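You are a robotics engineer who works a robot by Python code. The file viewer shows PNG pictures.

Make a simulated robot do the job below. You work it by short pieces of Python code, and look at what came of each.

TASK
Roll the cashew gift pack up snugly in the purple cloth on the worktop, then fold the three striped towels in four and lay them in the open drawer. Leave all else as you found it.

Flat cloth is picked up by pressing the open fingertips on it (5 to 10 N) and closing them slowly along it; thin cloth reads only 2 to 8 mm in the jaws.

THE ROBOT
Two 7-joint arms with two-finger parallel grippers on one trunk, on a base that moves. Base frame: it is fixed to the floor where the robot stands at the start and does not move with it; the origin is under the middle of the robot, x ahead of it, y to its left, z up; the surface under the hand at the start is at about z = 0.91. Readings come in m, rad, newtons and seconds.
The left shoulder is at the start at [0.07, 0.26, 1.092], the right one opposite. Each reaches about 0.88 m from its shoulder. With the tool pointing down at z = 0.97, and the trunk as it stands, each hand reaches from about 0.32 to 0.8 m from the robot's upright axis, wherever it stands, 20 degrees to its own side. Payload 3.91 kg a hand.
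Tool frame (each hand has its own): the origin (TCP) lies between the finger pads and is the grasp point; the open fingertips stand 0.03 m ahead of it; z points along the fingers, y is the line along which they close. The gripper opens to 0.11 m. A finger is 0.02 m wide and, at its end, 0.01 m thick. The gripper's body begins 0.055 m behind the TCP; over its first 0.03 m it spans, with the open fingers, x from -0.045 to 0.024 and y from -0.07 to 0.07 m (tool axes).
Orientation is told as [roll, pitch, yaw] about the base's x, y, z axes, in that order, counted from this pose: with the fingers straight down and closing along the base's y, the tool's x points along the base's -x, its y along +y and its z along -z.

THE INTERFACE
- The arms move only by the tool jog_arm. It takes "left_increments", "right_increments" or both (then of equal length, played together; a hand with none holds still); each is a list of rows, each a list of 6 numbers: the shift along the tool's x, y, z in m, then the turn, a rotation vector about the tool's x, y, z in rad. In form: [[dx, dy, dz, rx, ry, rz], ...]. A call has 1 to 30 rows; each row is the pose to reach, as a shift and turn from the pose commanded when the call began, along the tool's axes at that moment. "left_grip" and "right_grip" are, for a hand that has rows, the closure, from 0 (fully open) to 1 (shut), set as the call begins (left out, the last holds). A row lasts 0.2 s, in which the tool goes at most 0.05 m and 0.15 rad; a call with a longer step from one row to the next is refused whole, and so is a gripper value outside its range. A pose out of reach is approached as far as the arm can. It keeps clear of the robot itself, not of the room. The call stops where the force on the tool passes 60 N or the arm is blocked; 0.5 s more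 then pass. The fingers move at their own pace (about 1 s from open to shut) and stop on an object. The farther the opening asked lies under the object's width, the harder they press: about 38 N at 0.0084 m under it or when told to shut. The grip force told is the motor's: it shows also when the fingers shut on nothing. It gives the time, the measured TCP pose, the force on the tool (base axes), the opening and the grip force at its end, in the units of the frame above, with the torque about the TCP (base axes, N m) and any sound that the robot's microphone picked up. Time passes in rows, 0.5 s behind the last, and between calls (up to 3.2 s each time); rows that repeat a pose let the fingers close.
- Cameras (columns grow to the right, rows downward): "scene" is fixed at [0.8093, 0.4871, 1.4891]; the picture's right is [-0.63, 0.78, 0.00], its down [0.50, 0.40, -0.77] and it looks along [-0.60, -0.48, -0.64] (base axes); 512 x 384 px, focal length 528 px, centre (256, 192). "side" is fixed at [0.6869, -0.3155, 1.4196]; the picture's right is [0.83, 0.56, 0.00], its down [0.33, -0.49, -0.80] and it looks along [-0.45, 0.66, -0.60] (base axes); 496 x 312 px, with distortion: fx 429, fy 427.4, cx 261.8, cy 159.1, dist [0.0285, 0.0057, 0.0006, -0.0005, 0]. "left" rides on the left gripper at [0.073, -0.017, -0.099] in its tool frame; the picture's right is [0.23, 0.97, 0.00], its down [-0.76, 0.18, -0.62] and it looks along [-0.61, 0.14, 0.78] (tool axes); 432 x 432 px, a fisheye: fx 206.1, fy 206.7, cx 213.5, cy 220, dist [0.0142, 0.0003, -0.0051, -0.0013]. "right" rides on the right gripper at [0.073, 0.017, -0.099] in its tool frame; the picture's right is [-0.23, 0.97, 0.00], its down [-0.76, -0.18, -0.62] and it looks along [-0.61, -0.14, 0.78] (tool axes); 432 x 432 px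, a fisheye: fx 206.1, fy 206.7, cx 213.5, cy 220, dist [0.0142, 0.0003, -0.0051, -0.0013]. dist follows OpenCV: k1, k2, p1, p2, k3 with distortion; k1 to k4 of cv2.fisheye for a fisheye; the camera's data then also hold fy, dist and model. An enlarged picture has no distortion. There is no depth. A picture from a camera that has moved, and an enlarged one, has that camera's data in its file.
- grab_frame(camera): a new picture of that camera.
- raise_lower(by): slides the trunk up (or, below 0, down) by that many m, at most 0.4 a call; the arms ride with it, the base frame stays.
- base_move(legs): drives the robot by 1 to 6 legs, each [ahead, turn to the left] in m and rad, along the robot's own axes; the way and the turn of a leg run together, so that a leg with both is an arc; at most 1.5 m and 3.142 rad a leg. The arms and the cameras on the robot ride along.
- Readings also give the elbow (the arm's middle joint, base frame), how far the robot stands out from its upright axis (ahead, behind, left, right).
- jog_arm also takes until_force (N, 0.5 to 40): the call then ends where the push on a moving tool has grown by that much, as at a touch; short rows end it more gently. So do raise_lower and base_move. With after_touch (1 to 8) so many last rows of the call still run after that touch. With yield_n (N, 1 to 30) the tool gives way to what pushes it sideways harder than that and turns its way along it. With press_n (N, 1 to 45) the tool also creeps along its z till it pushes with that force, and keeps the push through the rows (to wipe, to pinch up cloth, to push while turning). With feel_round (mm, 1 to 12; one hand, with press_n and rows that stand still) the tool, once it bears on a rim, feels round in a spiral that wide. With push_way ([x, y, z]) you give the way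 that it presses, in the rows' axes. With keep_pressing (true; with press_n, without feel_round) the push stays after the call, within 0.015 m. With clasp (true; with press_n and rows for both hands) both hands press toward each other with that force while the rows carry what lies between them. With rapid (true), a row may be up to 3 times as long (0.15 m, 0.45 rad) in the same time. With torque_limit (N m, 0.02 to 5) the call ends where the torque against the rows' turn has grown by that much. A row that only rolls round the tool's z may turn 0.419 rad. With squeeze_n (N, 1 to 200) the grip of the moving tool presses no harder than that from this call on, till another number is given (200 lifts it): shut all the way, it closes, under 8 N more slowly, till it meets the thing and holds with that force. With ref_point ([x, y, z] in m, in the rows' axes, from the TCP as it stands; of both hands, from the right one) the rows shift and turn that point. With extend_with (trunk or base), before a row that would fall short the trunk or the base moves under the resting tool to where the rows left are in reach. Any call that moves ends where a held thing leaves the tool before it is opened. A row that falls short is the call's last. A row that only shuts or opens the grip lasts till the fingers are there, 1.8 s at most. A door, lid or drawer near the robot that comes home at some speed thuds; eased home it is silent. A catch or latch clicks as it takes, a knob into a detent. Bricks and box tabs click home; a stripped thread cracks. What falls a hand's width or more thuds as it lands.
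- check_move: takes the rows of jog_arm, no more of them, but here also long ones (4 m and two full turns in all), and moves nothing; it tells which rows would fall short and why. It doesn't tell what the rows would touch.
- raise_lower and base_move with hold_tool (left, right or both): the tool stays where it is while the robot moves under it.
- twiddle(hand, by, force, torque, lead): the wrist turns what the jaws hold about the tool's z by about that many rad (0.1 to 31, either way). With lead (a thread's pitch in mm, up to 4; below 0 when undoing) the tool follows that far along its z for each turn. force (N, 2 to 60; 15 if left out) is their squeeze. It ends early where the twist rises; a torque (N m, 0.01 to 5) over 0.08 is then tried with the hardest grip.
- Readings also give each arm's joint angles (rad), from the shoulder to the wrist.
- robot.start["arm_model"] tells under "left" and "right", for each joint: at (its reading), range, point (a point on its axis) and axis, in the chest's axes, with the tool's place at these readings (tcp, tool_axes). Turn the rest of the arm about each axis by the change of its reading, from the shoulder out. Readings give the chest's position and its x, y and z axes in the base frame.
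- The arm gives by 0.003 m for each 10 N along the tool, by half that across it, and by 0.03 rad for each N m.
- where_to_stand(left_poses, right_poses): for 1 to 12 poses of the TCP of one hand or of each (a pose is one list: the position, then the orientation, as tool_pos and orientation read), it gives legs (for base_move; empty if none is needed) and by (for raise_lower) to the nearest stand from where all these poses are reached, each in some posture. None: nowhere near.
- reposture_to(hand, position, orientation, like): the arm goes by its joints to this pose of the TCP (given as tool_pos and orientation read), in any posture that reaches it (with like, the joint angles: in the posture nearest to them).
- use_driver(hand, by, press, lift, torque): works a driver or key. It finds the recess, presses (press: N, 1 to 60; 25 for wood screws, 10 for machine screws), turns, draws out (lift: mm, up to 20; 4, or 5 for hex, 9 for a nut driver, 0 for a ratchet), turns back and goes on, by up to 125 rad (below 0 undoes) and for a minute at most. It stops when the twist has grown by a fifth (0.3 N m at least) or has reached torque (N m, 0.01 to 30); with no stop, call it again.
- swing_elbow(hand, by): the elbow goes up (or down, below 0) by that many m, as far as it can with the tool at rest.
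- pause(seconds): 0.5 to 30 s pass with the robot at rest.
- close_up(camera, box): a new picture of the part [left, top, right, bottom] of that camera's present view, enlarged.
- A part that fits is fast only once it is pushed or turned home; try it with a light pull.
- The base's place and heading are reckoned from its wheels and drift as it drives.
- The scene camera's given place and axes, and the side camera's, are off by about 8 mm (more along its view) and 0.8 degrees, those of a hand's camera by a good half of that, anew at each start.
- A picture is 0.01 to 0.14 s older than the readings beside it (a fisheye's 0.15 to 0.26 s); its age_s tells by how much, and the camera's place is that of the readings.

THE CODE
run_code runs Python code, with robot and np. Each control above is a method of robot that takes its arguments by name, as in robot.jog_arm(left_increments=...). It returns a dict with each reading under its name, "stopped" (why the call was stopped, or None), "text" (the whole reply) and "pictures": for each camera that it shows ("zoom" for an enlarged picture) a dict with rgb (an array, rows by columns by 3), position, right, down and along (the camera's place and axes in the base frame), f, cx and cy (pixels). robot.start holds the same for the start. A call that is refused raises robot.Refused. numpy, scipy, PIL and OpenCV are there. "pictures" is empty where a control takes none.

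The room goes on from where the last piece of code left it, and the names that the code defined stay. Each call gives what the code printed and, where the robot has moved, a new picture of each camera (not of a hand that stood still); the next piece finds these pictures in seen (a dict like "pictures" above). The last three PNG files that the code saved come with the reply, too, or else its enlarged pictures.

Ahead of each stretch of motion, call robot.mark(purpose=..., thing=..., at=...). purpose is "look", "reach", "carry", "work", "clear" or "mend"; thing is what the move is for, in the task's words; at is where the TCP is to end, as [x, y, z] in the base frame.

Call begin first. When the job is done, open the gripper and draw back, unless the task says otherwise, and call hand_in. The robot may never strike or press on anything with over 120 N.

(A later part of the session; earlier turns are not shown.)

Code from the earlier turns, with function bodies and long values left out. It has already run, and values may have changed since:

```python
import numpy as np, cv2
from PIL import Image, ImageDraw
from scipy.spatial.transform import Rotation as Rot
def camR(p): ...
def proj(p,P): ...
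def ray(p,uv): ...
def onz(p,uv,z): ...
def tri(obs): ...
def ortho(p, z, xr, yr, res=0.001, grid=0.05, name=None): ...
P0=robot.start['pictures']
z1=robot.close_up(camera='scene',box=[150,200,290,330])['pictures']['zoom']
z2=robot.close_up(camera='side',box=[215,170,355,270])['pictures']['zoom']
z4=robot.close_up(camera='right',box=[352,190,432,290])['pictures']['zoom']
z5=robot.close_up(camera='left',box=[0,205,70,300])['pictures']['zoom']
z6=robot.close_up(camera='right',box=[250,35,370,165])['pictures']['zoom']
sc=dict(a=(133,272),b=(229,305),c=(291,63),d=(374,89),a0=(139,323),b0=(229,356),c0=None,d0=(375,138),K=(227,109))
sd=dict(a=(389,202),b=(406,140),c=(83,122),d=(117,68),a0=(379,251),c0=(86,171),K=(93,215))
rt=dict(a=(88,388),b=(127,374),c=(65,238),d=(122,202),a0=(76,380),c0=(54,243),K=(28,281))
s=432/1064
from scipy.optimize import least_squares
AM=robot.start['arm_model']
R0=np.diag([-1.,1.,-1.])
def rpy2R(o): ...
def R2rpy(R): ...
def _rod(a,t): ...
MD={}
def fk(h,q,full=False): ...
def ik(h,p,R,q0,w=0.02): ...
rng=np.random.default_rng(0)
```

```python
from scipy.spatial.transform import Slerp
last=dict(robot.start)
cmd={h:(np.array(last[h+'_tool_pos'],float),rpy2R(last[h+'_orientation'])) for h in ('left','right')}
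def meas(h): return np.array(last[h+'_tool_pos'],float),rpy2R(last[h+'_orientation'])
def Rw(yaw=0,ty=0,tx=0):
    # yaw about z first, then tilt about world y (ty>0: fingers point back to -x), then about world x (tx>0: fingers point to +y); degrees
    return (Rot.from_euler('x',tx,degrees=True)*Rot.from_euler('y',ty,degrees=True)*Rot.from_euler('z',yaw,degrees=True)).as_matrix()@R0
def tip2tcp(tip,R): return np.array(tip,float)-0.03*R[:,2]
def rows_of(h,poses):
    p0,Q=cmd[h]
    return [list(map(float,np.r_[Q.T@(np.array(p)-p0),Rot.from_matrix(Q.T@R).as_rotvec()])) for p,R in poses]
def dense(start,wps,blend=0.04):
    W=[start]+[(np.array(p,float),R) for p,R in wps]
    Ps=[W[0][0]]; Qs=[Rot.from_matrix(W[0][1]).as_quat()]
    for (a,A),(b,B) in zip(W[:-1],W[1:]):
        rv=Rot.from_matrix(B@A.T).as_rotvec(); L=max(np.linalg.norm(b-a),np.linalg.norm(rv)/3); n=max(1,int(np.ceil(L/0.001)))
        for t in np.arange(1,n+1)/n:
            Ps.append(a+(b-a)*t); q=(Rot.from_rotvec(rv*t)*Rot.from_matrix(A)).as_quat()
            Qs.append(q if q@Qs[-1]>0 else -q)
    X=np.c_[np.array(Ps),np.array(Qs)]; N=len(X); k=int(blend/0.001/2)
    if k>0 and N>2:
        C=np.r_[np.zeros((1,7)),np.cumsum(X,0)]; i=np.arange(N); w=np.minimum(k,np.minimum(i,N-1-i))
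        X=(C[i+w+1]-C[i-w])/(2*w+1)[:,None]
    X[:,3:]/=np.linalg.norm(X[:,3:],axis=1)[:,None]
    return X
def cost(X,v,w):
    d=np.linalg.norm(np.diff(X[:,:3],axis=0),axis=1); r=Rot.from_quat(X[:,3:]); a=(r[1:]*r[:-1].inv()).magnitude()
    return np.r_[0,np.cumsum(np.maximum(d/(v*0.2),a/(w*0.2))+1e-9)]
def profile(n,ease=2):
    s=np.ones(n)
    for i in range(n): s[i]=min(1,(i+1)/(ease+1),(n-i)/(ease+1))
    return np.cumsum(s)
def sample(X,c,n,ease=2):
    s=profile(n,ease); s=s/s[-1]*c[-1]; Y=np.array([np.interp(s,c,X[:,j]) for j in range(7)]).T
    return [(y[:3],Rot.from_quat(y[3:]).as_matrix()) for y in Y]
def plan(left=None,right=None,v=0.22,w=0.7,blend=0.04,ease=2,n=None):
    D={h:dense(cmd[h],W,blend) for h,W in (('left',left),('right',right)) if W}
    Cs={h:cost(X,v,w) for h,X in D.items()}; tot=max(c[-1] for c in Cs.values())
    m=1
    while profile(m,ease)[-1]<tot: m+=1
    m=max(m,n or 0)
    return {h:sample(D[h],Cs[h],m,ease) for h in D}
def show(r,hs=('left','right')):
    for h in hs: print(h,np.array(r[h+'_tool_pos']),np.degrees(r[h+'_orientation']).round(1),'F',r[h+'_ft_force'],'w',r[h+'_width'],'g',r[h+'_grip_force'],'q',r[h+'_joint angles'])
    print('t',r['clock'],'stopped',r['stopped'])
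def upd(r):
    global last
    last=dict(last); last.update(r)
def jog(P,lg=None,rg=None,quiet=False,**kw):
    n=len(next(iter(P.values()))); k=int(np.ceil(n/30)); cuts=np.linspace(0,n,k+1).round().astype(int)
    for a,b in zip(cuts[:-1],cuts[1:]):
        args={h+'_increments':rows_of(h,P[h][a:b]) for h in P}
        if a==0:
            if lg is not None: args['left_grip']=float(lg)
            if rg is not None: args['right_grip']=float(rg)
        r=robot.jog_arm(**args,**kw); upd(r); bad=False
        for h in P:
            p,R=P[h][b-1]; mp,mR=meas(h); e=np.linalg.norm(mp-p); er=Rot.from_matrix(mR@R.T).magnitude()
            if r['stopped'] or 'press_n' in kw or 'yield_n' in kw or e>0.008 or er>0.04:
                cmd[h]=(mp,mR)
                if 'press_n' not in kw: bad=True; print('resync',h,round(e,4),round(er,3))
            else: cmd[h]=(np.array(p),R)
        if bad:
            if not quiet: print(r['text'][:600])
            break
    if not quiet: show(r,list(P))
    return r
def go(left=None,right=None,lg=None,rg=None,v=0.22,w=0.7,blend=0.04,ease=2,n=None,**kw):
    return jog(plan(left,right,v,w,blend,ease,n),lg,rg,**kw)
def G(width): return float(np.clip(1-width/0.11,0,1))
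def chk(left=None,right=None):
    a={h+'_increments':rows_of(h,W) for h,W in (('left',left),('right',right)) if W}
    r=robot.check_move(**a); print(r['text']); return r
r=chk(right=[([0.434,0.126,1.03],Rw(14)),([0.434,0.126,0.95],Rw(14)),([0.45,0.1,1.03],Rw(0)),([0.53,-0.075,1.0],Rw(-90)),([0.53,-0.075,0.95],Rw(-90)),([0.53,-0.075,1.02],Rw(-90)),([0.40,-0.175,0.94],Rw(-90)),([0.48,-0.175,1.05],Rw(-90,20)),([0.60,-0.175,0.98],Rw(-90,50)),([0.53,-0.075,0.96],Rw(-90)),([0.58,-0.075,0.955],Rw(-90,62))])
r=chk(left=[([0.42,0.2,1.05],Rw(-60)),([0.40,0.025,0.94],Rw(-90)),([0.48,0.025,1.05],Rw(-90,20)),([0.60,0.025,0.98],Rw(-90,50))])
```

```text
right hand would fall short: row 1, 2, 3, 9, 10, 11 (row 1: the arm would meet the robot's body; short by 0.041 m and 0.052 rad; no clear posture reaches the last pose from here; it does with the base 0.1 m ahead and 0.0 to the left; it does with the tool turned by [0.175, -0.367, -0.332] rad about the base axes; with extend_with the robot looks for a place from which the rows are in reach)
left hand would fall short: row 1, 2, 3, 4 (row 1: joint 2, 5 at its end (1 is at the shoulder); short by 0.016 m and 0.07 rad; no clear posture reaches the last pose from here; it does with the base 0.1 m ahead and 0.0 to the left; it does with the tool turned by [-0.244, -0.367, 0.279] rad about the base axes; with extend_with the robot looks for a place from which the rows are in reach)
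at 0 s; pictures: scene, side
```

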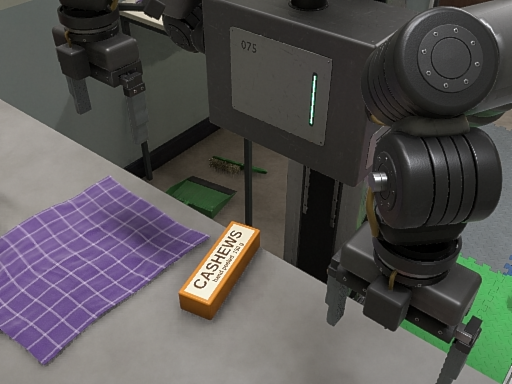

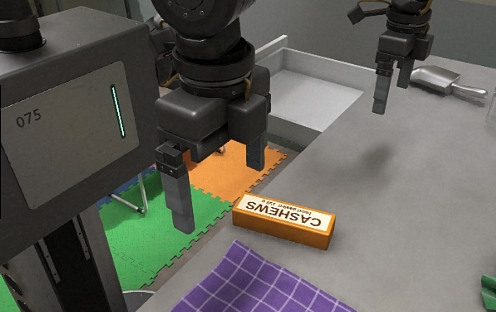

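```python
def P6(p,R): return list(map(float,np.r_[p,R2rpy(R)]))
def wts(left=None,right=None):
    a={h+'_poses':[P6(*x) for x in W] for h,W in (('left',left),('right',right)) if W}
    r=robot.where_to_stand(**a); print(r['text'][:300]); return r
wts(left=[([0.434,0.126,1.03],Rw(14)),([0.434,0.126,0.95],Rw(14)),([0.53,-0.075,1.0],Rw(-90)),([0.53,-0.075,0.95],Rw(-90))])
wts(left=[([0.40,0.025,0.94],Rw(-90)),([0.48,0.025,1.05],Rw(-90,20)),([0.57,0.025,0.98],Rw(-90,30))])
wts(right=[([0.434,0.126,1.03],Rw(14)),([0.434,0.126,0.95],Rw(14))])
wts(right=[([0.43,-0.075,0.96],Rw(-90)),([0.48,-0.075,0.955],Rw(-90,62))])
wts(right=[([0.53,-0.075,0.96],Rw(-90)),([0.40,-0.075,0.955],Rw(-90,-62))])
wts(right=[([0.68,-0.16,0.94],Rw(90))],left=[([0.68,0.02,0.94],Rw(-90))])
wts(right=[([0.8,-0.05,0.97],Rw(0,-30))],left=[([0.8,0.2,0.97],Rw(0,-30)),([0.8,0.45,0.97],Rw(0,-30))])
wts(left=[([0.1,0.6,0.8],Rw(0)),([0.25,0.8,0.8],Rw(0))])
# camera footprints on the worktop
for c in ('scene','side'):
    p=P0[c]; H,W=p['rgb'].shape[:2]
    for z in (0.91,1.1,1.25): print(c,z,[onz(p,uv,z)[:2].round(2) for uv in ((0,0),(W,0),(W,H),(0,H))])
```

```text
legs: [[0.0, -0.262]]
by: -0.1
legs: [[0.0, -0.785], [0.1061, 0.0], [0.0, 0.785]]
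by: 0.0
legs: []
by: 0.0
legs: [[0.075, 0.0]]
by: 0.0
legs: []
by: 0.3
legs: [[0.0, -0.785], [0.1061, 0.0], [0.0, 0.785]]
by: 0.0
legs: [[0.0, 1.107], [0.1677, 0.0], [0.0, -1.107]]
by: 0.0
legs: [[0.0, -1.571], [-0.075, 0.0], [0.0, 1.571]]
by: 0.0
scene 0.91 [array([ 0.05, -1.13]), array([-0.93,  0.08]), array([0.35, 0.51]), array([0.74, 0.04])]
scene 1.1 [array([ 0.3, -0.6]), array([-0.36,  0.22]), array([0.5, 0.5]), array([0.76, 0.19])]
scene 1.25 [array([ 0.49, -0.18]), array([0.09, 0.32]), array([0.62, 0.5 ]), array([0.78, 0.3 ])]
side 0.91 [array([-1.13,  0.54]), array([0.47, 1.64]), array([0.75, 0.14]), array([ 0.21, -0.23])]
side 1.1 [array([-0.45,  0.22]), array([0.55, 0.91]), array([ 0.73, -0.03]), array([ 0.38, -0.26])]
side 1.25 [array([ 0.08, -0.03]), array([0.61, 0.33]), array([ 0.71, -0.16]), array([ 0.53, -0.29])]
at 0 s; pictures: scene, side
```

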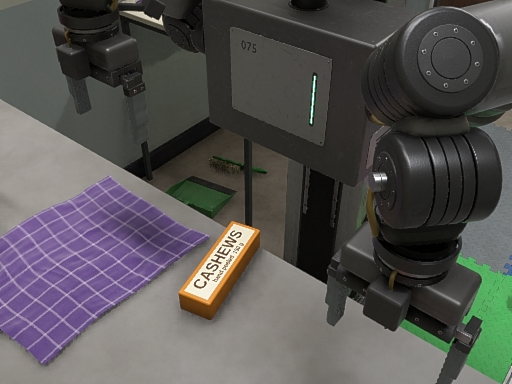

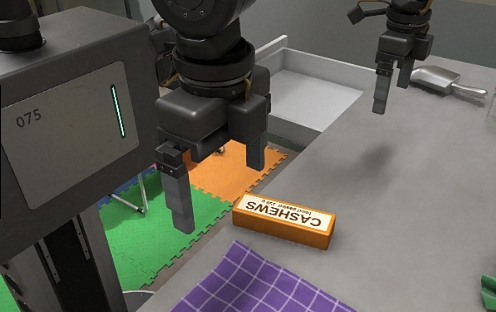

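```python
def ikf(h,p,R,q0,it=60,mg=0.03,qn=None):
    m=MD[h]; lo,hi=m['rng'][:,0]+mg,m['rng'][:,1]-mg; q=np.clip(np.array(q0,float),lo,hi)
    for k in range(it):
        a,B,pts,axs=fk(h,q,True)
        M=R@B.T; rv=Rot.from_matrix(M).as_rotvec()
        e=np.r_[p-a,0.25*rv]
        if np.linalg.norm(e)<2e-4: break
        J=np.r_[np.cross(axs,a-pts).T,0.25*axs.T]
        free=np.ones(7)
        for _ in range(3):
            Jf=J*free; dq=Jf.T@np.linalg.solve(Jf@Jf.T+4e-4*np.eye(6),e)
            hit=((q<=lo)&(dq<0))|((q>=hi)&(dq>0))
            if not hit.any(): break
            free[hit]=0
        dq*=min(1,0.5/np.abs(dq).max()); q=np.clip(q+dq,lo,hi)
    return q,np.linalg.norm(e)
def sols(h,p,R,cz=1.092,base=(0,0,0),seeds=None,n=10):
    Rb=Rot.from_euler('z',base[2]).as_matrix(); pp=Rb.T@(np.array(p)-[base[0],base[1],cz]); RR=Rb.T@R; m=MD[h]; out=[]
    S=seeds if seeds is not None else [rng.uniform(m['rng'][:,0],m['rng'][:,1]) for _ in range(n)]
    for q0 in S:
        q,e=ikf(h,pp,RR,q0)
        if e<1e-3: out.append(q)
    return out
def marg(h,q): m=MD[h]['rng']; return np.min(np.minimum(q-m[:,0],m[:,1]-q)[[0,1,2,4,5,6]])
def down_seeds(h): return [np.array([0.5,j2,j3,1.1,0,-1.5,j7]) for j2 in (0.0,0.5) for j3 in (-0.7,0,0.7) for j7 in (0,)]
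tests=[('left',[0.434,0.126,0.95],Rw(14)),('left',[0.53,-0.075,0.95],Rw(-90)),('left',[0.53,-0.075,0.95],Rw(90)),('right',[0.434,0.126,0.95],Rw(14)),('right',[0.53,-0.075,0.95],Rw(90)),
('left',[0.40,0.025,0.94],Rw(90)),('left',[0.57,0.025,0.98],Rw(90)),('left',[0.68,0.02,0.94],Rw(90,-20)),('right',[0.68,-0.16,0.94],Rw(90,-20)),('right',[0.42,-0.075,0.95],Rw(90,-60)),('right',[0.55,-0.075,0.95],Rw(90)),('right',[0.8,-0.05,0.97],Rw(0,-40)),('left',[0.8,0.2,0.97],Rw(0,-40))]
for h,p,R in tests:
    print(h,p,np.degrees(R2rpy(R)).round())
    for cz in (1.2,1.3,1.4):
        S=[q for q in sols(h,p,R,cz,seeds=down_seeds(h)) if abs(q[2])<1.5]
        if S:
            q=max(S,key=lambda q:marg(h,q)); print('   ',cz,q.round(2),(fk(h,q,True)[2][3]+[0,0,cz]).round(2))
```

```text
left [0.434, 0.126, 0.95] [ 0.  0. 14.]
left [0.53, -0.075, 0.95] [  0.   0. -90.]
    1.4 [ 0.57 -0.37 -0.5   1.06 -0.07 -1.73 -0.88] [0.28 0.11 1.12]
left [0.53, -0.075, 0.95] [ 0.  0. 90.]
    1.4 [ 0.57 -0.37 -0.52  1.07 -0.01 -1.73  2.21] [0.28 0.11 1.12]
right [0.434, 0.126, 0.95] [ 0.  0. 14.]
right [0.53, -0.075, 0.95] [ 0.  0. 90.]
    1.4 [ 0.42 -0.22 -0.18  1.42 -0.39 -1.9  -0.94] [ 0.25 -0.17  1.08]
left [0.4, 0.025, 0.94] [ 0.  0. 90.]
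    1.4 [ 0.18 -0.11 -0.63  1.77  0.04 -1.98  2.17] [0.16 0.2  1.04]
left [0.57, 0.025, 0.98] [ 0.  0. 90.]
    1.4 [ 0.59 -0.23 -0.47  1.22  0.28 -1.86  1.81] [0.3  0.16 1.11]
left [0.68, 0.02, 0.94] [-20.   0.  90.]
    1.2 [ 0.89 -0.23 -0.51  1.2   0.36 -1.79  1.77] [0.37 0.16 0.99]
    1.3 [ 0.78 -0.26 -0.48  1.05  0.4  -1.54  1.71] [0.34 0.15 1.06]
    1.4 [ 0.74 -0.33 -0.35  0.74  0.42 -1.2   1.62] [0.33 0.13 1.16]
right [0.68, -0.16, 0.94] [-20.   0.  90.]
    1.2 [ 0.79 -0.14 -0.03  1.42 -0.38 -1.89 -1.13] [ 0.36 -0.21  0.96]
    1.3 [ 0.71 -0.07 -0.06  1.25 -0.71 -1.63 -0.79] [ 0.34 -0.23  1.03]
    1.4 [ 0.7   0.06 -0.34  1.02 -0.62 -1.28 -0.66] [ 0.34 -0.27  1.13]
right [0.42, -0.075, 0.95] [-60.  -0.  90.]
    1.3 [ 0.63  0.33 -1.33  2.21 -1.   -1.97  0.72] [ 0.29 -0.35  1.01]
    1.4 [-0.39 -0.3  -0.44  1.94  0.53 -0.45 -2.06] [-0.04 -0.14  1.06]
right [0.55, -0.075, 0.95] [ 0.  0. 90.]
    1.4 [ 0.47 -0.22 -0.17  1.33 -0.4  -1.86 -0.93] [ 0.26 -0.17  1.09]
right [0.8, -0.05, 0.97] [  0. -40.   0.]
    1.2 [ 1.07 -0.15 -0.47  0.88 -0.13 -1.28  0.61] [ 0.41 -0.19  1.05]
    1.3 [ 1.   -0.17 -0.54  0.68 -0.04 -1.03  0.59] [ 0.4  -0.18  1.12]
left [0.8, 0.2, 0.97] [  0. -40.   0.]
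    1.2 [ 0.94 -0.01 -0.15  1.12 -0.12 -1.36  0.27] [0.39 0.25 1.  ]
    1.3 [ 0.85 -0.   -0.2   0.97 -0.06 -1.12  0.26] [0.37 0.25 1.07]
    1.4 [ 0.85 -0.04 -0.19  0.63  0.01 -0.79  0.19] [0.37 0.24 1.17]
at 0 s; pictures: none, as the robot has not moved
```

```python
def up_seeds(h): return [np.array([j1,j2,j3,1.6,j5,0.2,j7]) for j1,j2,j3,j5 in ((1.5,0.3,-1.7,-1.3),(2.0,0.2,-2.4,-0.6),(1.2,0.0,-1.4,-1.2),(1.7,0.7,-2.0,-1.1)) for j7 in (-2,0,2)]
tests=[('left',[0.434,0.126,0.95],Rw(14)),('left',[0.53,-0.075,0.95],Rw(-90)),('right',[0.434,0.126,0.95],Rw(14)),('right',[0.53,-0.075,0.95],Rw(-90)),
('left',[0.40,0.025,0.94],Rw(-90)),('left',[0.57,0.025,0.98],Rw(-90)),('left',[0.68,0.02,0.94],Rw(-90,-20)),('right',[0.68,-0.16,0.94],Rw(-90,-20)),('right',[0.42,-0.075,0.95],Rw(-90,-60)),('right',[0.55,-0.075,0.95],Rw(-90,-60)),('right',[0.42,-0.075,0.95],Rw(-90,60)),('right',[0.8,-0.05,0.97],Rw(-90,-40)),('left',[0.8,0.2,0.97],Rw(-90,-40))]
for h,p,R in tests:
    print(h,p,np.degrees(R2rpy(R)).round())
    for cz in (1.092,1.2,1.3,1.4):
        S=[q for q in sols(h,p,R,cz,seeds=up_seeds(h))]
        if S:
            q=max(S,key=lambda q:marg(h,q)); print('   ',cz,q.round(2),(fk(h,q,True)[2][3]+[0,0,cz]).round(2))
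r=chk(right=[([0.434,0.126,1.03],Rw(14)),([0.434,0.126,0.95],Rw(14))])
r=chk(right=[([0.434,0.126,1.03],Rw(-166)),([0.434,0.126,0.95],Rw(-166))])
r=chk(left=[([0.434,0.126,1.03],Rw(14)),([0.434,0.126,0.95],Rw(14))])
```

```text
left [0.434, 0.126, 0.95] [ 0.  0. 14.]
    1.092 [ 2.11  0.34 -1.85  2.1  -1.23  0.39 -2.71] [0.39 0.36 1.27]
    1.2 [ 1.9   0.3  -1.98  2.1  -1.15  0.12 -2.71] [0.42 0.34 1.31]
    1.3 [ 1.73  0.24 -2.15  2.   -1.01 -0.07 -2.77] [0.44 0.32 1.34]
    1.4 [ 1.57  0.15 -2.33  1.81 -0.82 -0.17 -2.87] [0.45 0.3  1.38]
left [0.53, -0.075, 0.95] [  0.   0. -90.]
    1.092 [ 2.02 -0.27 -1.93  1.16 -1.31  0.59  1.43] [0.4  0.13 1.24]
code9:16: RuntimeWarning: divide by zero encountered in scalar divide
  dq*=min(1,0.5/np.abs(dq).max()); q=np.clip(q+dq,lo,hi)
    1.2 [ 1.82 -0.27 -1.99  1.19 -1.2   0.4   1.48] [0.42 0.13 1.28]
    1.3 [ 1.53 -0.28 -1.88  1.   -1.3   0.12  1.3 ] [0.42 0.13 1.28]
    1.4 [ 1.21 -0.34 -1.6   0.59 -1.33 -0.26  0.9 ] [0.39 0.1  1.28]
right [0.434, 0.126, 0.95] [ 0.  0. 14.]
    1.092 [ 2.28 -0.37 -2.07  1.51 -0.81  0.69 -2.97] [ 0.34 -0.1   1.3 ]
    1.3 [ 1.5  -0.35 -1.81  1.26 -1.35  0.    2.94] [ 0.41 -0.1   1.27]
    1.4 [ 1.14 -0.36 -1.6   0.93 -1.42 -0.4   2.6 ] [ 0.38 -0.1   1.25]
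right [0.53, -0.075, 0.95] [  0.   0. -90.]
    1.092 [ 2.22  0.06 -2.23  1.66 -0.91  0.59 -1.56] [ 0.38 -0.26  1.31]
    1.2 [ 1.93  0.1  -2.13  1.64 -1.03  0.32 -1.61] [ 0.43 -0.27  1.32]
    1.3 [ 1.66  0.1  -2.07  1.52 -1.09  0.11 -1.72] [ 0.45 -0.27  1.32]
    1.4 [ 1.46  0.05 -2.13  1.33 -1.    0.03 -1.83] [ 0.45 -0.25  1.34]
left [0.4, 0.025, 0.94] [  0.   0. -90.]
    1.092 [ 2.18  0.05 -1.91  2.05 -1.02  0.4   2.01] [0.39 0.25 1.3 ]
    1.2 [ 1.95 -0.01 -2.02  2.03 -1.    0.15  2.  ] [0.43 0.23 1.33]
    1.3 [ 1.71 -0.05 -2.14  1.92 -0.98 -0.05  1.91] [0.44 0.21 1.34]
    1.4 [ 1.41 -0.03 -2.12  1.7  -1.05 -0.22  1.71] [0.44 0.22 1.32]
left [0.57, 0.025, 0.98] [  0.   0. -90.]
    1.092 [ 2.13 -0.07 -2.09  1.29 -1.19  0.69  1.34] [0.4  0.21 1.28]
    1.2 [ 1.93 -0.06 -2.1   1.34 -1.11  0.47  1.41] [0.43 0.21 1.32]
    1.3 [ 1.71 -0.06 -2.09  1.25 -1.1   0.29  1.35] [0.44 0.21 1.34]
    1.4 [ 1.45 -0.09 -2.02  1.02 -1.13  0.12  1.16] [0.44 0.2  1.34]
left [0.68, 0.02, 0.94] [ 20.   0. -90.]
    1.092 [ 1.95 -0.11 -2.07  1.03 -1.15  0.27  1.2 ] [0.42 0.19 1.22]
    1.2 [ 1.71 -0.09 -1.97  0.99 -1.14  0.03  1.14] [0.44 0.2  1.24]
    1.3 [ 1.42 -0.1  -1.7   0.78 -1.15 -0.29  0.85] [0.44 0.19 1.24]
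    1.4 [ 1.18 -0.2  -1.49  0.4  -0.94 -0.45  0.42] [0.41 0.16 1.26]
right [0.68, -0.16, 0.94] [ 20.   0. -90.]
    1.092 [ 2.01  0.22 -2.13  1.34 -1.07  0.21 -1.99] [ 0.42 -0.32  1.24]
    1.2 [ 1.8   0.24 -2.09  1.32 -1.01  0.01 -2.02] [ 0.44 -0.32  1.27]
    1.3 [ 1.58  0.22 -2.07  1.2  -0.93 -0.12 -2.12] [ 0.45 -0.32  1.29]
    1.4 [ 1.32  0.18 -1.91  0.94 -0.87 -0.23 -2.37] [ 0.43 -0.3   1.29]
right [0.42, -0.075, 0.95] [ 60.  -0. -90.]
    1.3 [ 0.86  0.35 -1.66  2.22 -0.63 -1.95 -2.46] [ 0.34 -0.36  1.06]
    1.4 [-0.13  0.04 -0.94  1.9   1.07 -0.58  1.3 ] [ 0.04 -0.25  1.02]
right [0.55, -0.075, 0.95] [ 60.  -0. -90.]
    1.092 [ 2.28 -0.25 -2.39  2.2  -1.14 -0.69 -0.71] [ 0.36 -0.15  1.31]
    1.2 [ 1.92 -0.3  -2.47  2.07 -1.36 -0.88 -0.55] [ 0.41 -0.13  1.3 ]
    1.3 [ 1.24  0.27 -2.23  1.9   0.9  -1.56  2.87] [ 0.41 -0.34  1.16]
    1.4 [ 0.37  0.18 -1.23  1.59  1.02 -0.89  1.83] [ 0.22 -0.3   1.05]
right [0.42, -0.075, 0.95] [-60.   0. -90.]
    1.092 [ 2.05 -0.13 -2.51  1.4  -0.96  1.67 -1.89] [ 0.41 -0.19  1.24]
    1.2 [ 1.81 -0.15 -2.53  1.29 -0.95  1.51 -1.89] [ 0.44 -0.19  1.26]
right [0.8, -0.05, 0.97] [ 40.   0. -90.]
    1.092 [ 1.75 -0.13 -1.67  0.53 -1.1  -0.23 -2.51] [ 0.44 -0.18  1.15]
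    1.2 [ 1.57 -0.09 -1.69  0.59 -0.95 -0.34 -2.52] [ 0.44 -0.19  1.19]
    1.3 [ 1.39 -0.17 -1.74  0.38 -0.75 -0.31 -2.65] [ 0.43 -0.17  1.23]
left [0.8, 0.2, 0.97] [ 40.   0. -90.]
    1.092 [ 1.86  0.25 -1.96  0.99 -0.95 -0.08  0.8 ] [0.43 0.33 1.19]
    1.2 [ 1.64  0.28 -1.85  0.98 -0.86 -0.26  0.69] [0.44 0.34 1.22]
    1.3 [ 1.27  0.27 -1.33  0.83 -0.76 -0.57  0.18] [0.43 0.33 1.2 ]
    1.4 [ 1.14  0.14 -1.34  0.5  -0.51 -0.42 -0.03] [0.42 0.28 1.25]
right hand would fall short: row 1, 2 (row 1: the arm would meet the robot's body; short by 0.041 m and 0.052 rad; another posture of the arm reaches the last pose; with extend_with the robot looks for a place from which the rows are in reach)
every row is in reach
left hand would fall short: row 1, 2 (row 1: joint 2, 5, 7 at its end (1 is at the shoulder); short by 0.13 m and 0.122 rad; another posture of the arm reaches the last pose; with extend_with the robot looks for a place from which the rows are in reach)
at 0 s; pictures: scene, side
```

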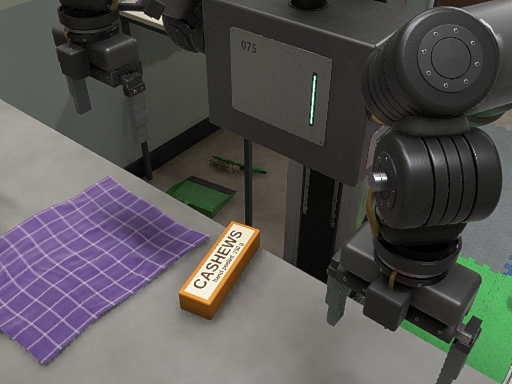

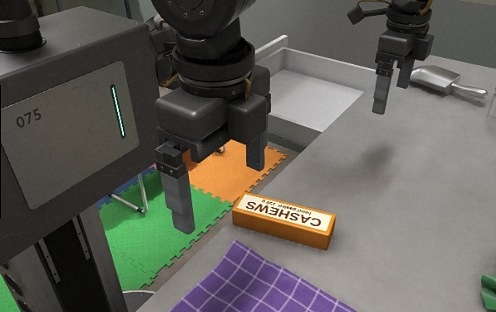

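```python
pre=[([0.434,0.126,1.03],Rw(-166)),([0.434,0.126,0.95],Rw(-166)),([0.53,-0.075,1.0],Rw(-90))]
def tumble_pose(xp,y,th,sgn,half=0.026,hgt=0.024,z0=0.907,yaw=-90):
    # pivot line at x=xp; sgn=+1 rolls toward +x
    R=Rw(yaw,sgn*th); M=Rot.from_euler('y',sgn*th,degrees=True).as_matrix()
    return np.array([xp,y,z0])+M@np.array([-sgn*half,0,hgt+0.03]),R
import io,contextlib
for sgn,xs in ((1,(0.40,0.43,0.46,0.5)),(-1,(0.42,0.48,0.52,0.56))):
    for xp in xs:
        print(sgn,xp,end=' ')
        chk(right=pre+[tumble_pose(xp,-0.075,th,sgn) for th in (0,20,40,50,56,62,68)])
```

```text
1 0.4 every row is in reach
1 0.43 right hand would fall short: row 8, 9, 10 (row 8: joint 3 at its end (1 is at the shoulder); short by 0.005 m and 0.07 rad; another posture of the arm reaches the last pose; with extend_with the robot looks for a place from which the rows are in reach)
1 0.46 right hand would fall short: row 7, 8, 9, 10 (row 7: joint 3 at its end (1 is at the shoulder); short by 0.007 m and 0.087 rad; the last pose is in reach with the trunk moved by 0.05 m; with extend_with the robot looks for a place from which the rows are in reach)
1 0.5 right hand would fall short: row 6, 7, 8, 9, 10 (row 6: joint 3 at its end (1 is at the shoulder); short by 0.005 m and 0.07 rad; no clear posture reaches the last pose from here; it does with the base 0.1 m ahead and 0.0 to the left; it does with the tool turned by [0.192, 0.0, -0.489] rad about the base axes; with extend_with the robot looks for a place from which the rows are in reach)
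-1 0.42 right hand would fall short: row 7, 8, 9, 10 (row 7: joint 4 at its end (1 is at the shoulder); short by 0.011 m and 0.209 rad; the last pose is in reach with the trunk moved by 0.2 m; with extend_with the robot looks for a place from which the rows are in reach)
-1 0.48 right hand would fall short: row 8, 9, 10 (row 8: the arm would meet the robot's body; short by 0.006 m and 0.105 rad; the last pose is in reach with the trunk moved by 0.1 m; with extend_with the robot looks for a place from which the rows are in reach)
-1 0.52 right hand would fall short: row 9, 10 (row 9: the arm would meet the robot's body; short by 0.006 m and 0.087 rad; the last pose is in reach with the trunk moved by 0.05 m; with extend_with the robot looks for a place from which the rows are in reach)
-1 0.56 right hand would fall short: row 10 (row 10: the arm would meet the robot's body; short by 0.006 m and 0.105 rad; another posture of the arm reaches the last pose; with extend_with the robot looks for a place from which the rows are in reach)
at 0 s; pictures: scene, side
```

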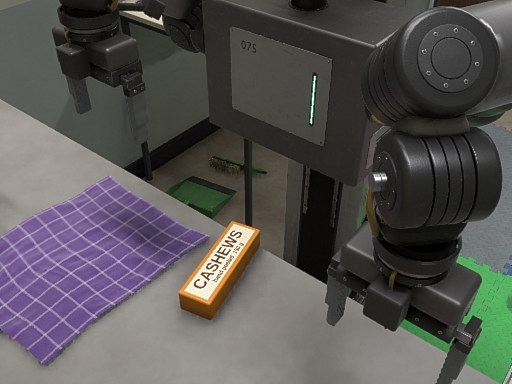

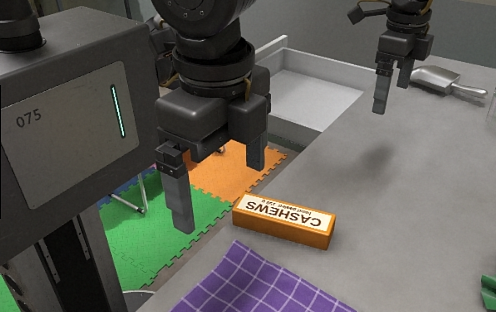

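```python
def save(p,name,s=2):
    Image.fromarray(p['rgb']).resize((int(p['rgb'].shape[1]*s),int(p['rgb'].shape[0]*s)),Image.LANCZOS).save(name)
def grab(c): return robot.grab_frame(camera=c)['pictures'][c]
def zoom(c,box): return robot.close_up(camera=c,box=[int(round(b)) for b in box])['pictures']['zoom']
robot.mark(purpose='reach',thing='cashew gift pack',at=[0.434,0.126,0.948])
r=go(right=[([0.45,0.03,1.11],Rw(-85)),([0.434,0.126,1.03],Rw(-166))],rg=G(0.075),w=0.73)
pr=grab('right'); save(pr,'a.png')
ortho(pr,0.941,(0.3,0.6),(-0.02,0.28),0.0004,grid=0.02,name='b.png')
```

```text
right [0.4339 0.126  1.0301] [   0.1   -0.1 -166.2] F [0.1, 0.3, 0.2] w 0.075 g 0.0 q [2.234, -0.328, -1.759, 1.323, -1.321, 0.709, -0.131]
t 5.0 stopped None
at 5 s; pictures: scene, right, side, a.png, b.png
```

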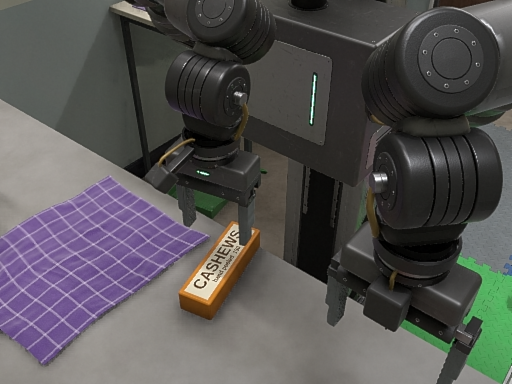

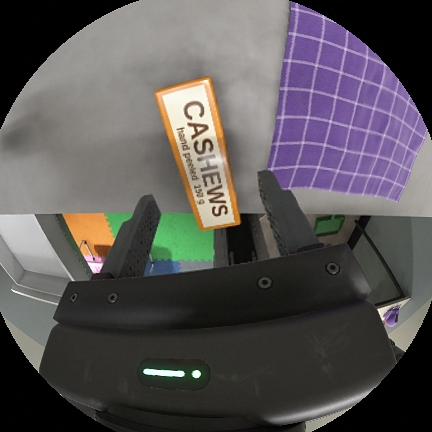

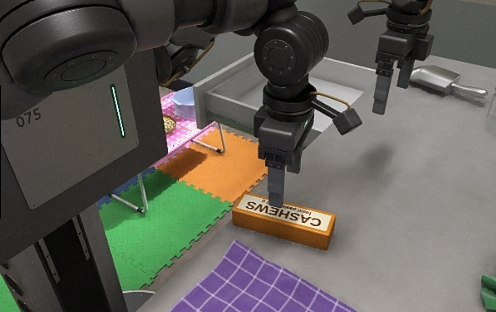

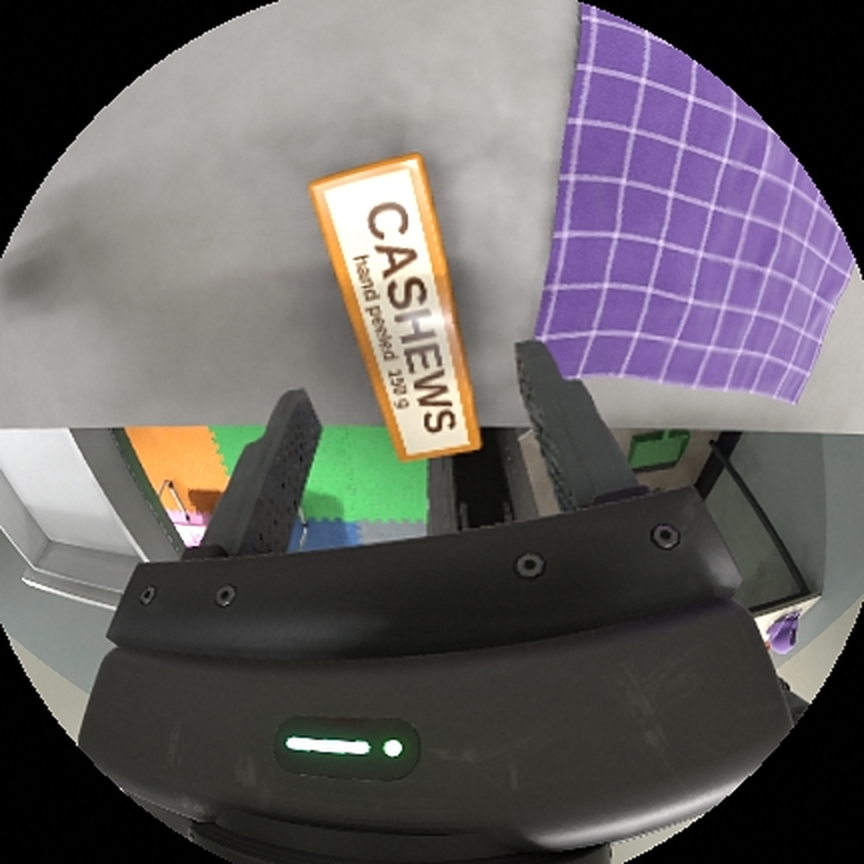

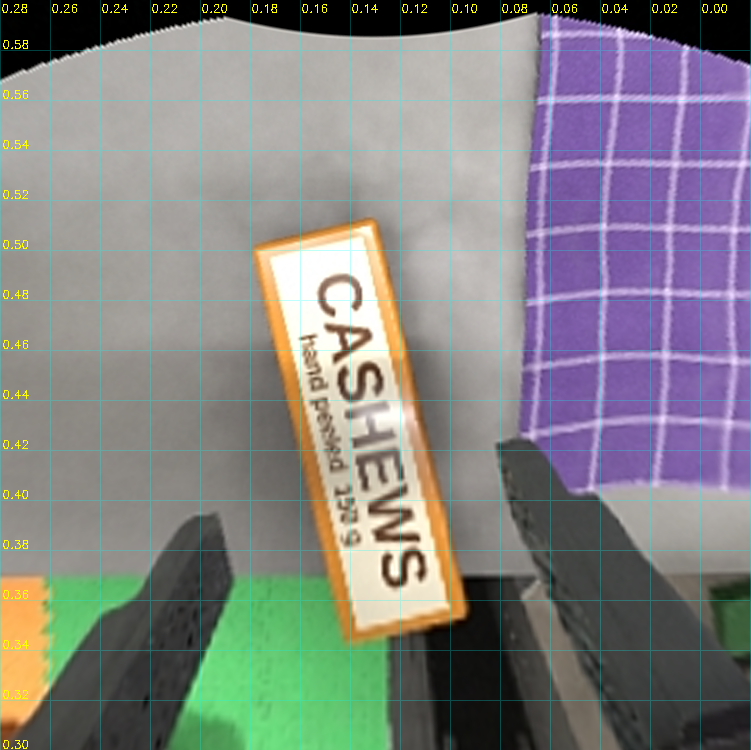

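```python
def tipcorners(h,w=None,pose=None):
    p,R=pose or meas(h); w=last[h+'_width'] if w is None else w
    L={}
    for s,n in ((1,'p'),(-1,'m')):
        for x,xn in ((0.01,'X'),(-0.01,'x')):
            for d,dn in ((0,'i'),(0.01,'o')): L[n+xn+dn]=p+R@np.array([x,s*(w/2+d),0.03])
    return L
def overlay(p,pts,name,s=2,col=(255,0,0)):
    im=Image.fromarray(p['rgb']).resize((int(p['rgb'].shape[1]*s),int(p['rgb'].shape[0]*s)),Image.LANCZOS); d=ImageDraw.Draw(im)
    for k,X in (pts.items() if isinstance(pts,dict) else enumerate(pts)):
        u,v=(proj(p,X)+0.5)*s-0.5; d.ellipse([u-2,v-2,u+2,v+2],fill=col); d.text((u+3,v-4),str(k),fill=(255,255,0))
    im.save(name)
zr=zoom('right',[120,130,300,260]); zs=zoom('scene',[160,180,280,270]); zd=zoom('side',[225,150,345,255])
overlay(zr,tipcorners('right'),'a.png',2.5); overlay(zs,tipcorners('right'),'b.png'); overlay(zd,tipcorners('right'),'c.png')
```

```text
at 5 s; pictures: a.png, b.png, c.png
```

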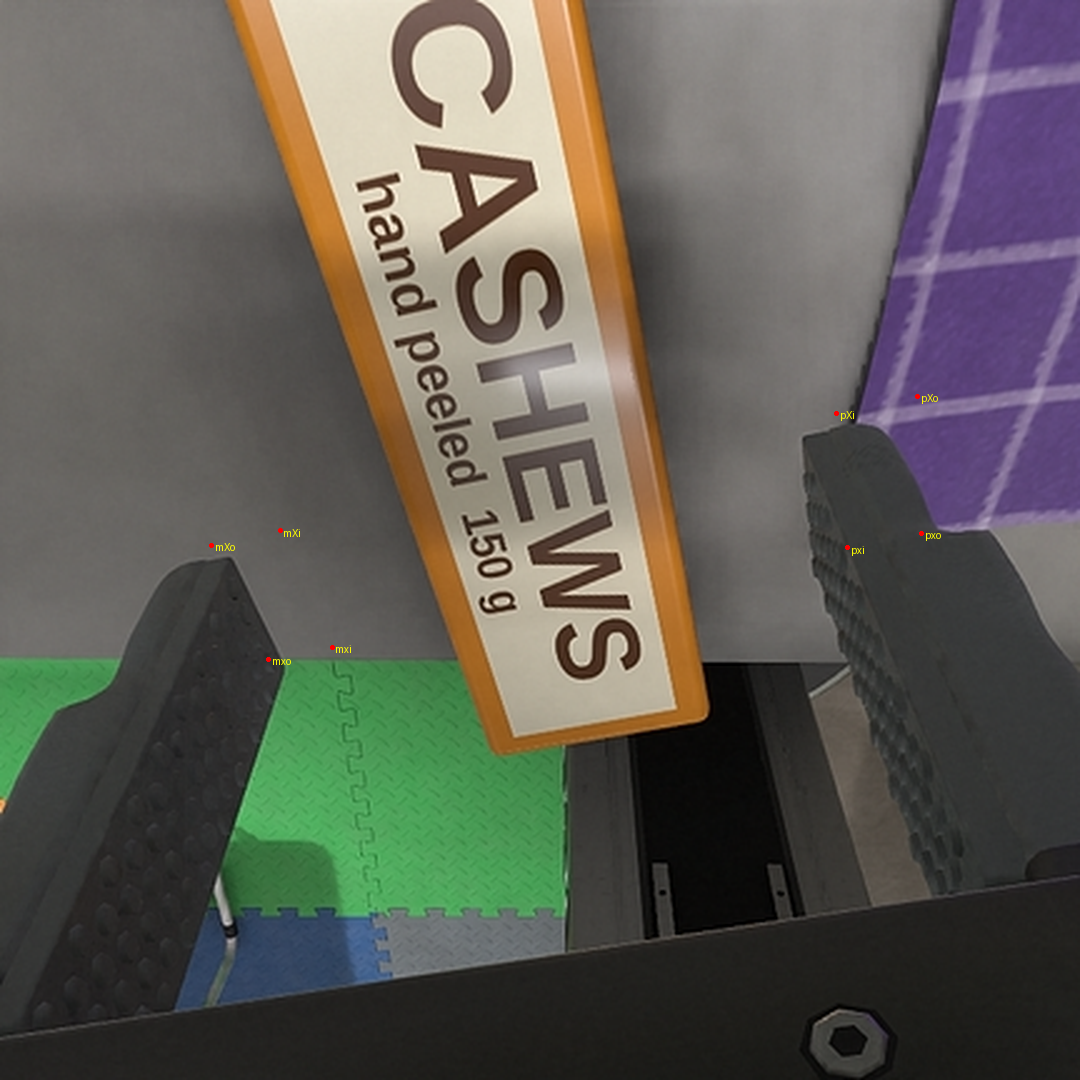

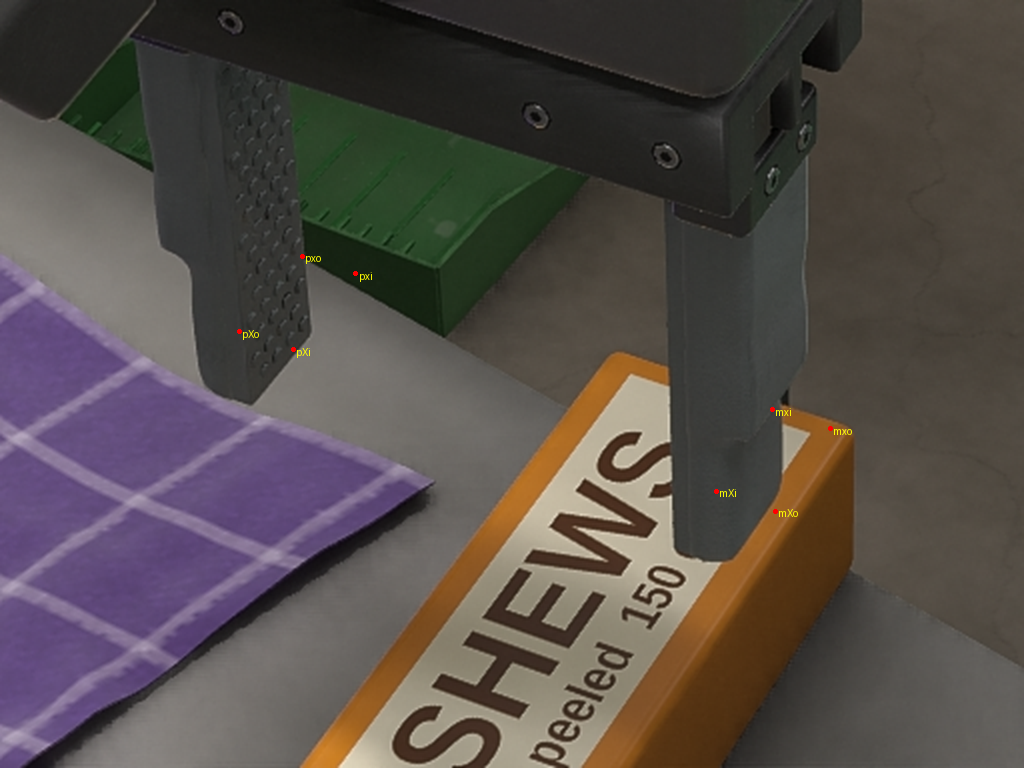

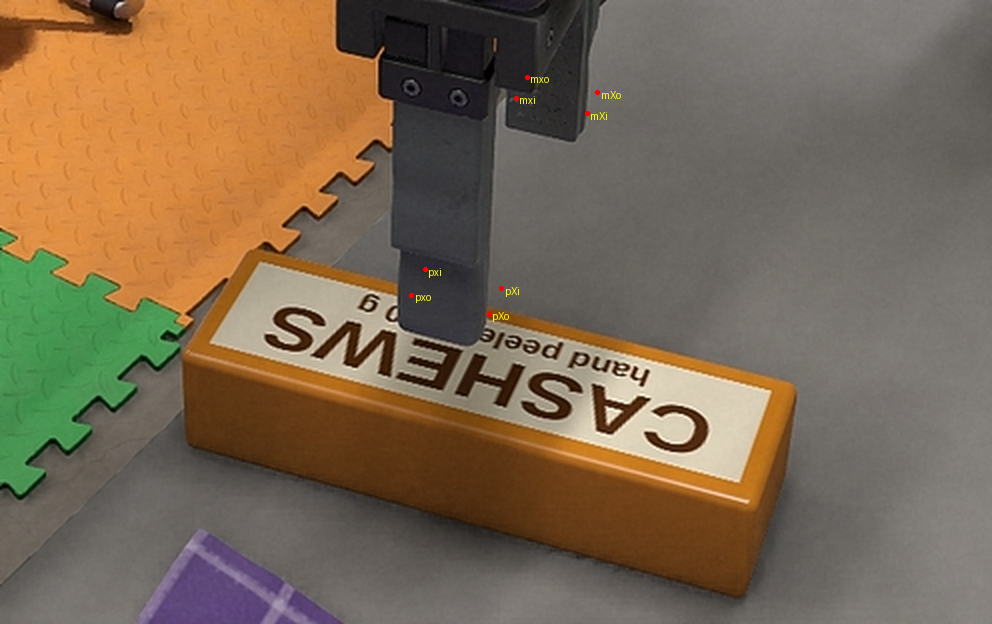

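```python
CAL={c:np.zeros(6) for c in ('scene','side','left','right')}
def tag(p,c,pose=None):
    p=dict(p); p['cam']=c; p['raw']=(np.array(p['position'],float),camR(p))
    p['pose']=(pose or meas(c)) if c in ('left','right') else None
    return p
def fix(p,cal=None):
    d=(cal or CAL)[p['cam']]; o,M=p['raw']; B=p['pose'][1] if p['pose'] else np.eye(3)
    q=dict(p); q['position']=o+B@d[:3]; M2=M@Rot.from_rotvec(B@d[3:]).as_matrix().T
    q['right'],q['down'],q['along']=M2; return q
def grab(c): return fix(tag(robot.grab_frame(camera=c)['pictures'][c],c))
def zoom(c,box): return fix(tag(robot.close_up(camera=c,box=[int(round(b)) for b in box])['pictures']['zoom'],c))
st={h:(np.array(robot.start[h+'_tool_pos']),rpy2R(robot.start[h+'_orientation'])) for h in ('left','right')}
V=dict(sc0=tag(P0['scene'],'scene'),sd0=tag(P0['side'],'side'),r0=tag(P0['right'],'right',st['right']),l0=tag(P0['left'],'left',st['left']),
       z1=tag(z1,'scene'),z2=tag(z2,'side'),z6=tag(z6,'right',st['right']),z5=tag(z5,'left',st['left']),pr=tag(pr,'right'),zr=tag(zr,'right'),zs=tag(zs,'scene'),zd=tag(zd,'side'))
V['zc']=zoom('scene',[0,165,270,367]); V['zl']=zoom('left',[0,50,75,220]); V['zr2']=zoom('right',[140,60,260,180])
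def patch(p,c,z,hw,res=0.0005):
    n=int(hw/res); g=np.arange(-n,n+1)*res; X,Y=np.meshgrid(c[0]+g,c[1]+g,indexing='ij')
    uv=proj(p,np.stack([X,Y,np.full_like(X,z)],-1)).astype(np.float32); H,W=p['rgb'].shape[:2]
    if uv.min()<0 or uv[...,0].max()>W-1 or uv[...,1].max()>H-1: return None
    im=cv2.remap(np.ascontiguousarray(p['rgb'][...,1]),uv[...,0],uv[...,1],cv2.INTER_CUBIC).astype(np.float32)
    return cv2.GaussianBlur(im,(0,0),2)
def match(ref,others,pts,z,hw,srch,thr=0.8):
    T=[]
    for c in pts:
        t=patch(fix(V[ref]),c,z,hw)
        if t is None or t.std()<3: continue
        obs=[(ref,proj(fix(V[ref]),[c[0],c[1],z]))]
        for o in others:
            s=patch(fix(V[o]),c,z,hw+srch)
            if s is None: continue
            m=cv2.matchTemplate(s,t,cv2.TM_CCOEFF_NORMED); i,j=np.unravel_index(m.argmax(),m.shape)
            if m.max()>thr and 0<i<m.shape[0]-1 and 0<j<m.shape[1]-1:
                d=(np.array([i,j])-(m.shape[0]-1)/2)*0.0005
                obs.append((o,proj(fix(V[o]),[c[0]+d[0],c[1]+d[1],z])))
        if len(obs)>1: T.append(obs)
    return T
def U(uv,s): return (np.array(uv,float)+0.5)/s-0.5
tc=tipcorners('right')
KN=[('zs',U((251,404),2),tc['pXi']),('zs',U((311,333),2),tc['pxi']),('zs',U((676,553),2),tc['mXi']),('zd',U((507,126),2),tc['mxi']),('zd',U((577,141),2),tc['mXi']),
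    ('zr',U((803,438),2.5),tc['pXi']),('zr',U((232,557),2.5),tc['mXi']),('zr',U((284,667),2.5),tc['mxi'])]
TR=[[('zs',U((632,375),2)),('zd',U((210,342),2)),('zr',U((677,710),2.5)),('z1',(297,72))],
    [('zs',U((810,433),2)),('zd',U((261,263),2)),('zr',U((515,736),2.5)),('z1',(359,91))],
    [('zd',U((741,482),2)),('z1',(150,268)),('pr',U((409,169),2)),('z6',(90,385))],
    [('zd',U((770,392),2)),('z1',(219,295)),('pr',U((328,194),2)),('z6',(123,373))],
    [('zs',U((434,483),2)),('zd',U((201,529),2)),('z6',(28,281))]]
def BA(TR,KN,cams=('scene','side','left','right')):
    sig={c:(np.r_[[0.008]*3,[0.012]*3] if c in('scene','side') else np.r_[[0.0045]*3,[0.007]*3]) for c in cams}
    def f(x):
        cal=dict(CAL); cal.update({c:x[6*i:6*i+6]*sig[c] for i,c in enumerate(cams)})
        F={k:fix(v,cal) for k,v in V.items()}; out=[x*1.0]
        for t in TR:
            X,_=tri([(F[k],uv) for k,uv in t])
            for k,uv in t: out.append(np.cross(X-F[k]['position'],ray(F[k],uv))/0.0007)
        for k,uv,X in KN: out.append(np.cross(X-F[k]['position'],ray(F[k],uv))/0.0006)
        return np.concatenate(out)
    x0=np.concatenate([CAL[c]/sig[c] for c in cams]); r=least_squares(f,x0,loss='soft_l1',f_scale=1.5,max_nfev=15)
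    for i,c in enumerate(cams): CAL[c]=r.x[6*i:6*i+6]*sig[c]; print(c,(CAL[c][:3]*1000).round(1),np.degrees(CAL[c][3:]).round(2))
    e=r.fun[len(x0):].reshape(-1,3); print('res mm',np.percentile(np.linalg.norm(e,axis=1)*0.7,[50,90,100]).round(2))
BA(TR,KN,('scene','side','right'))
for t in TR: print(tri([(fix(V[k]),uv) for k,uv in t]))
```

```text
scene [-3.1  1.7  7. ] [-0.05  0.27 -0.27]
side [-4.6  7.3 -2.9] [ 0.54 -0.18  0.05]
right [-0.7  5.1  3.5] [-0.25  0.38 -0.27]
res mm [0.62 1.12 1.98]
(array([0.3639, 0.0944, 0.944 ]), array([0.0002, 0.0004, 0.0001, 0.0006]))
(array([0.3559, 0.129 , 0.9443]), array([0.0002, 0.0003, 0.0005, 0.0001]))
(array([0.5068, 0.1284, 0.9454]), array([0.0007, 0.0007, 0.0006, 0.0009]))
(array([0.4984, 0.1633, 0.9466]), array([0.0012, 0.0002, 0.0011, 0.002 ]))
(array([0.3838, 0.0613, 0.912 ]), array([0.0007, 0.0005, 0.0009]))
at 5 s; pictures: 042_zoom.png, 043_zoom.png, 044_zoom.png
```

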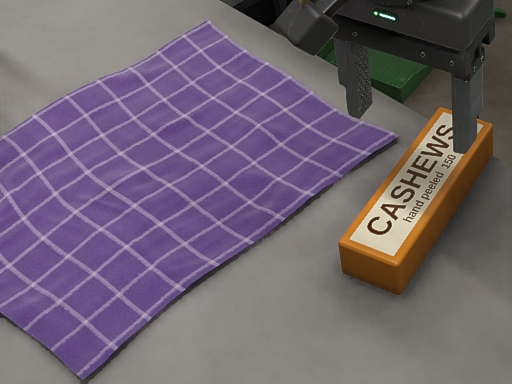

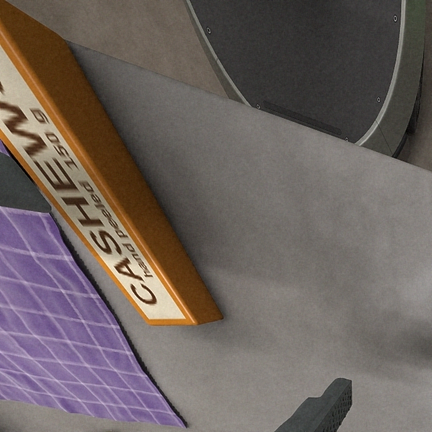

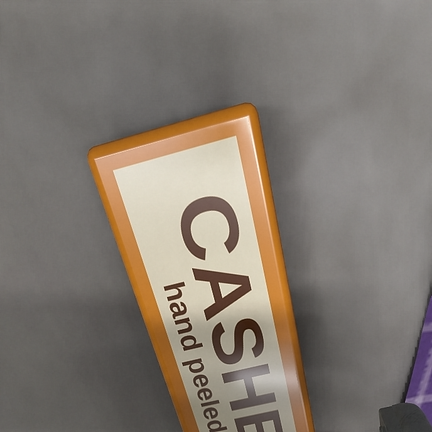

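```python
print(last['clock'],cmd['right'][0])
g=[(x,y) for x in np.arange(0.41,0.68,0.043) for y in np.arange(-0.175,0.045,0.042)]
T2=match('zc',['r0','pr','sd0','zl'],g,0.913,0.016,0.008,0.78)
print(len(T2),[len(t) for t in T2])
TR[2]+= [('zr2',(236,135)),('zl',(149,319))]; TR[3]+=[('zr2',(112,169)),('zl',(184,319))]
TR[2]=[o for o in TR[2] if o[0]!='pr']; TR[3]=[o for o in TR[3] if o[0]!='pr']
V['zlf']=zoom('left',[100,140,320,260])
overlay(V['zlf'],tipcorners('left'),'a.png',2.5)
BA(TR+T2,KN)
for t in TR: print(tri([(fix(V[k]),uv) for k,uv in t]))
Z=np.array([tri([(fix(V[k]),uv) for k,uv in t])[0] for t in T2]); print(Z[:,2].round(4))
ortho(fix(V['r0']),0.913,(0.34,0.76),(-0.28,0.2),0.0005,grid=0.02,name='b.png')
```

```text
5.0 [0.434 0.126 1.03 ]
31 [3, 3, 3, 3, 4, 4, 3, 3, 3, 2, 4, 4, 3, 3, 3, 3, 3, 2, 2, 2, 3, 3, 3, 3, 2, 2, 2, 2, 2, 2, 2]
scene [-4.8  4.6 11.3] [0.04 0.07 0.01]
side [-4.2  9.4 -4.1] [ 0.6  -0.28  0.27]
left [4.5 1.6 2.9] [-0.12  0.15  0.13]
right [-0.6  4.8  4. ] [-0.48  0.16 -0.15]
res mm [0.22 0.66 2.2 ]
(array([0.3643, 0.0946, 0.9443]), array([0.    , 0.0002, 0.0007, 0.0008]))
(array([0.3561, 0.1291, 0.9444]), array([0.0001, 0.0002, 0.0002, 0.0001]))
(array([0.5072, 0.1287, 0.946 ]), array([0.0006, 0.0004, 0.0005, 0.0005, 0.0002]))
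(array([0.4991, 0.1639, 0.9473]), array([0.0015, 0.0007, 0.0022, 0.0009, 0.0002]))
(array([0.3849, 0.0619, 0.9124]), array([0.0006, 0.0002, 0.0008]))
[0.9132 0.9112 0.9108 0.9114 0.9105 0.9118 0.9109 0.9131 0.9123 0.9145
 0.9115 0.9123 0.9123 0.9121 0.9124 0.9116 0.9124 0.9147 0.9127 0.9107
 0.9114 0.9123 0.9119 0.9125 0.912  0.9123 0.9125 0.9123 0.9114 0.9115
 0.9123]
at 5 s; pictures: a.png, b.png
```

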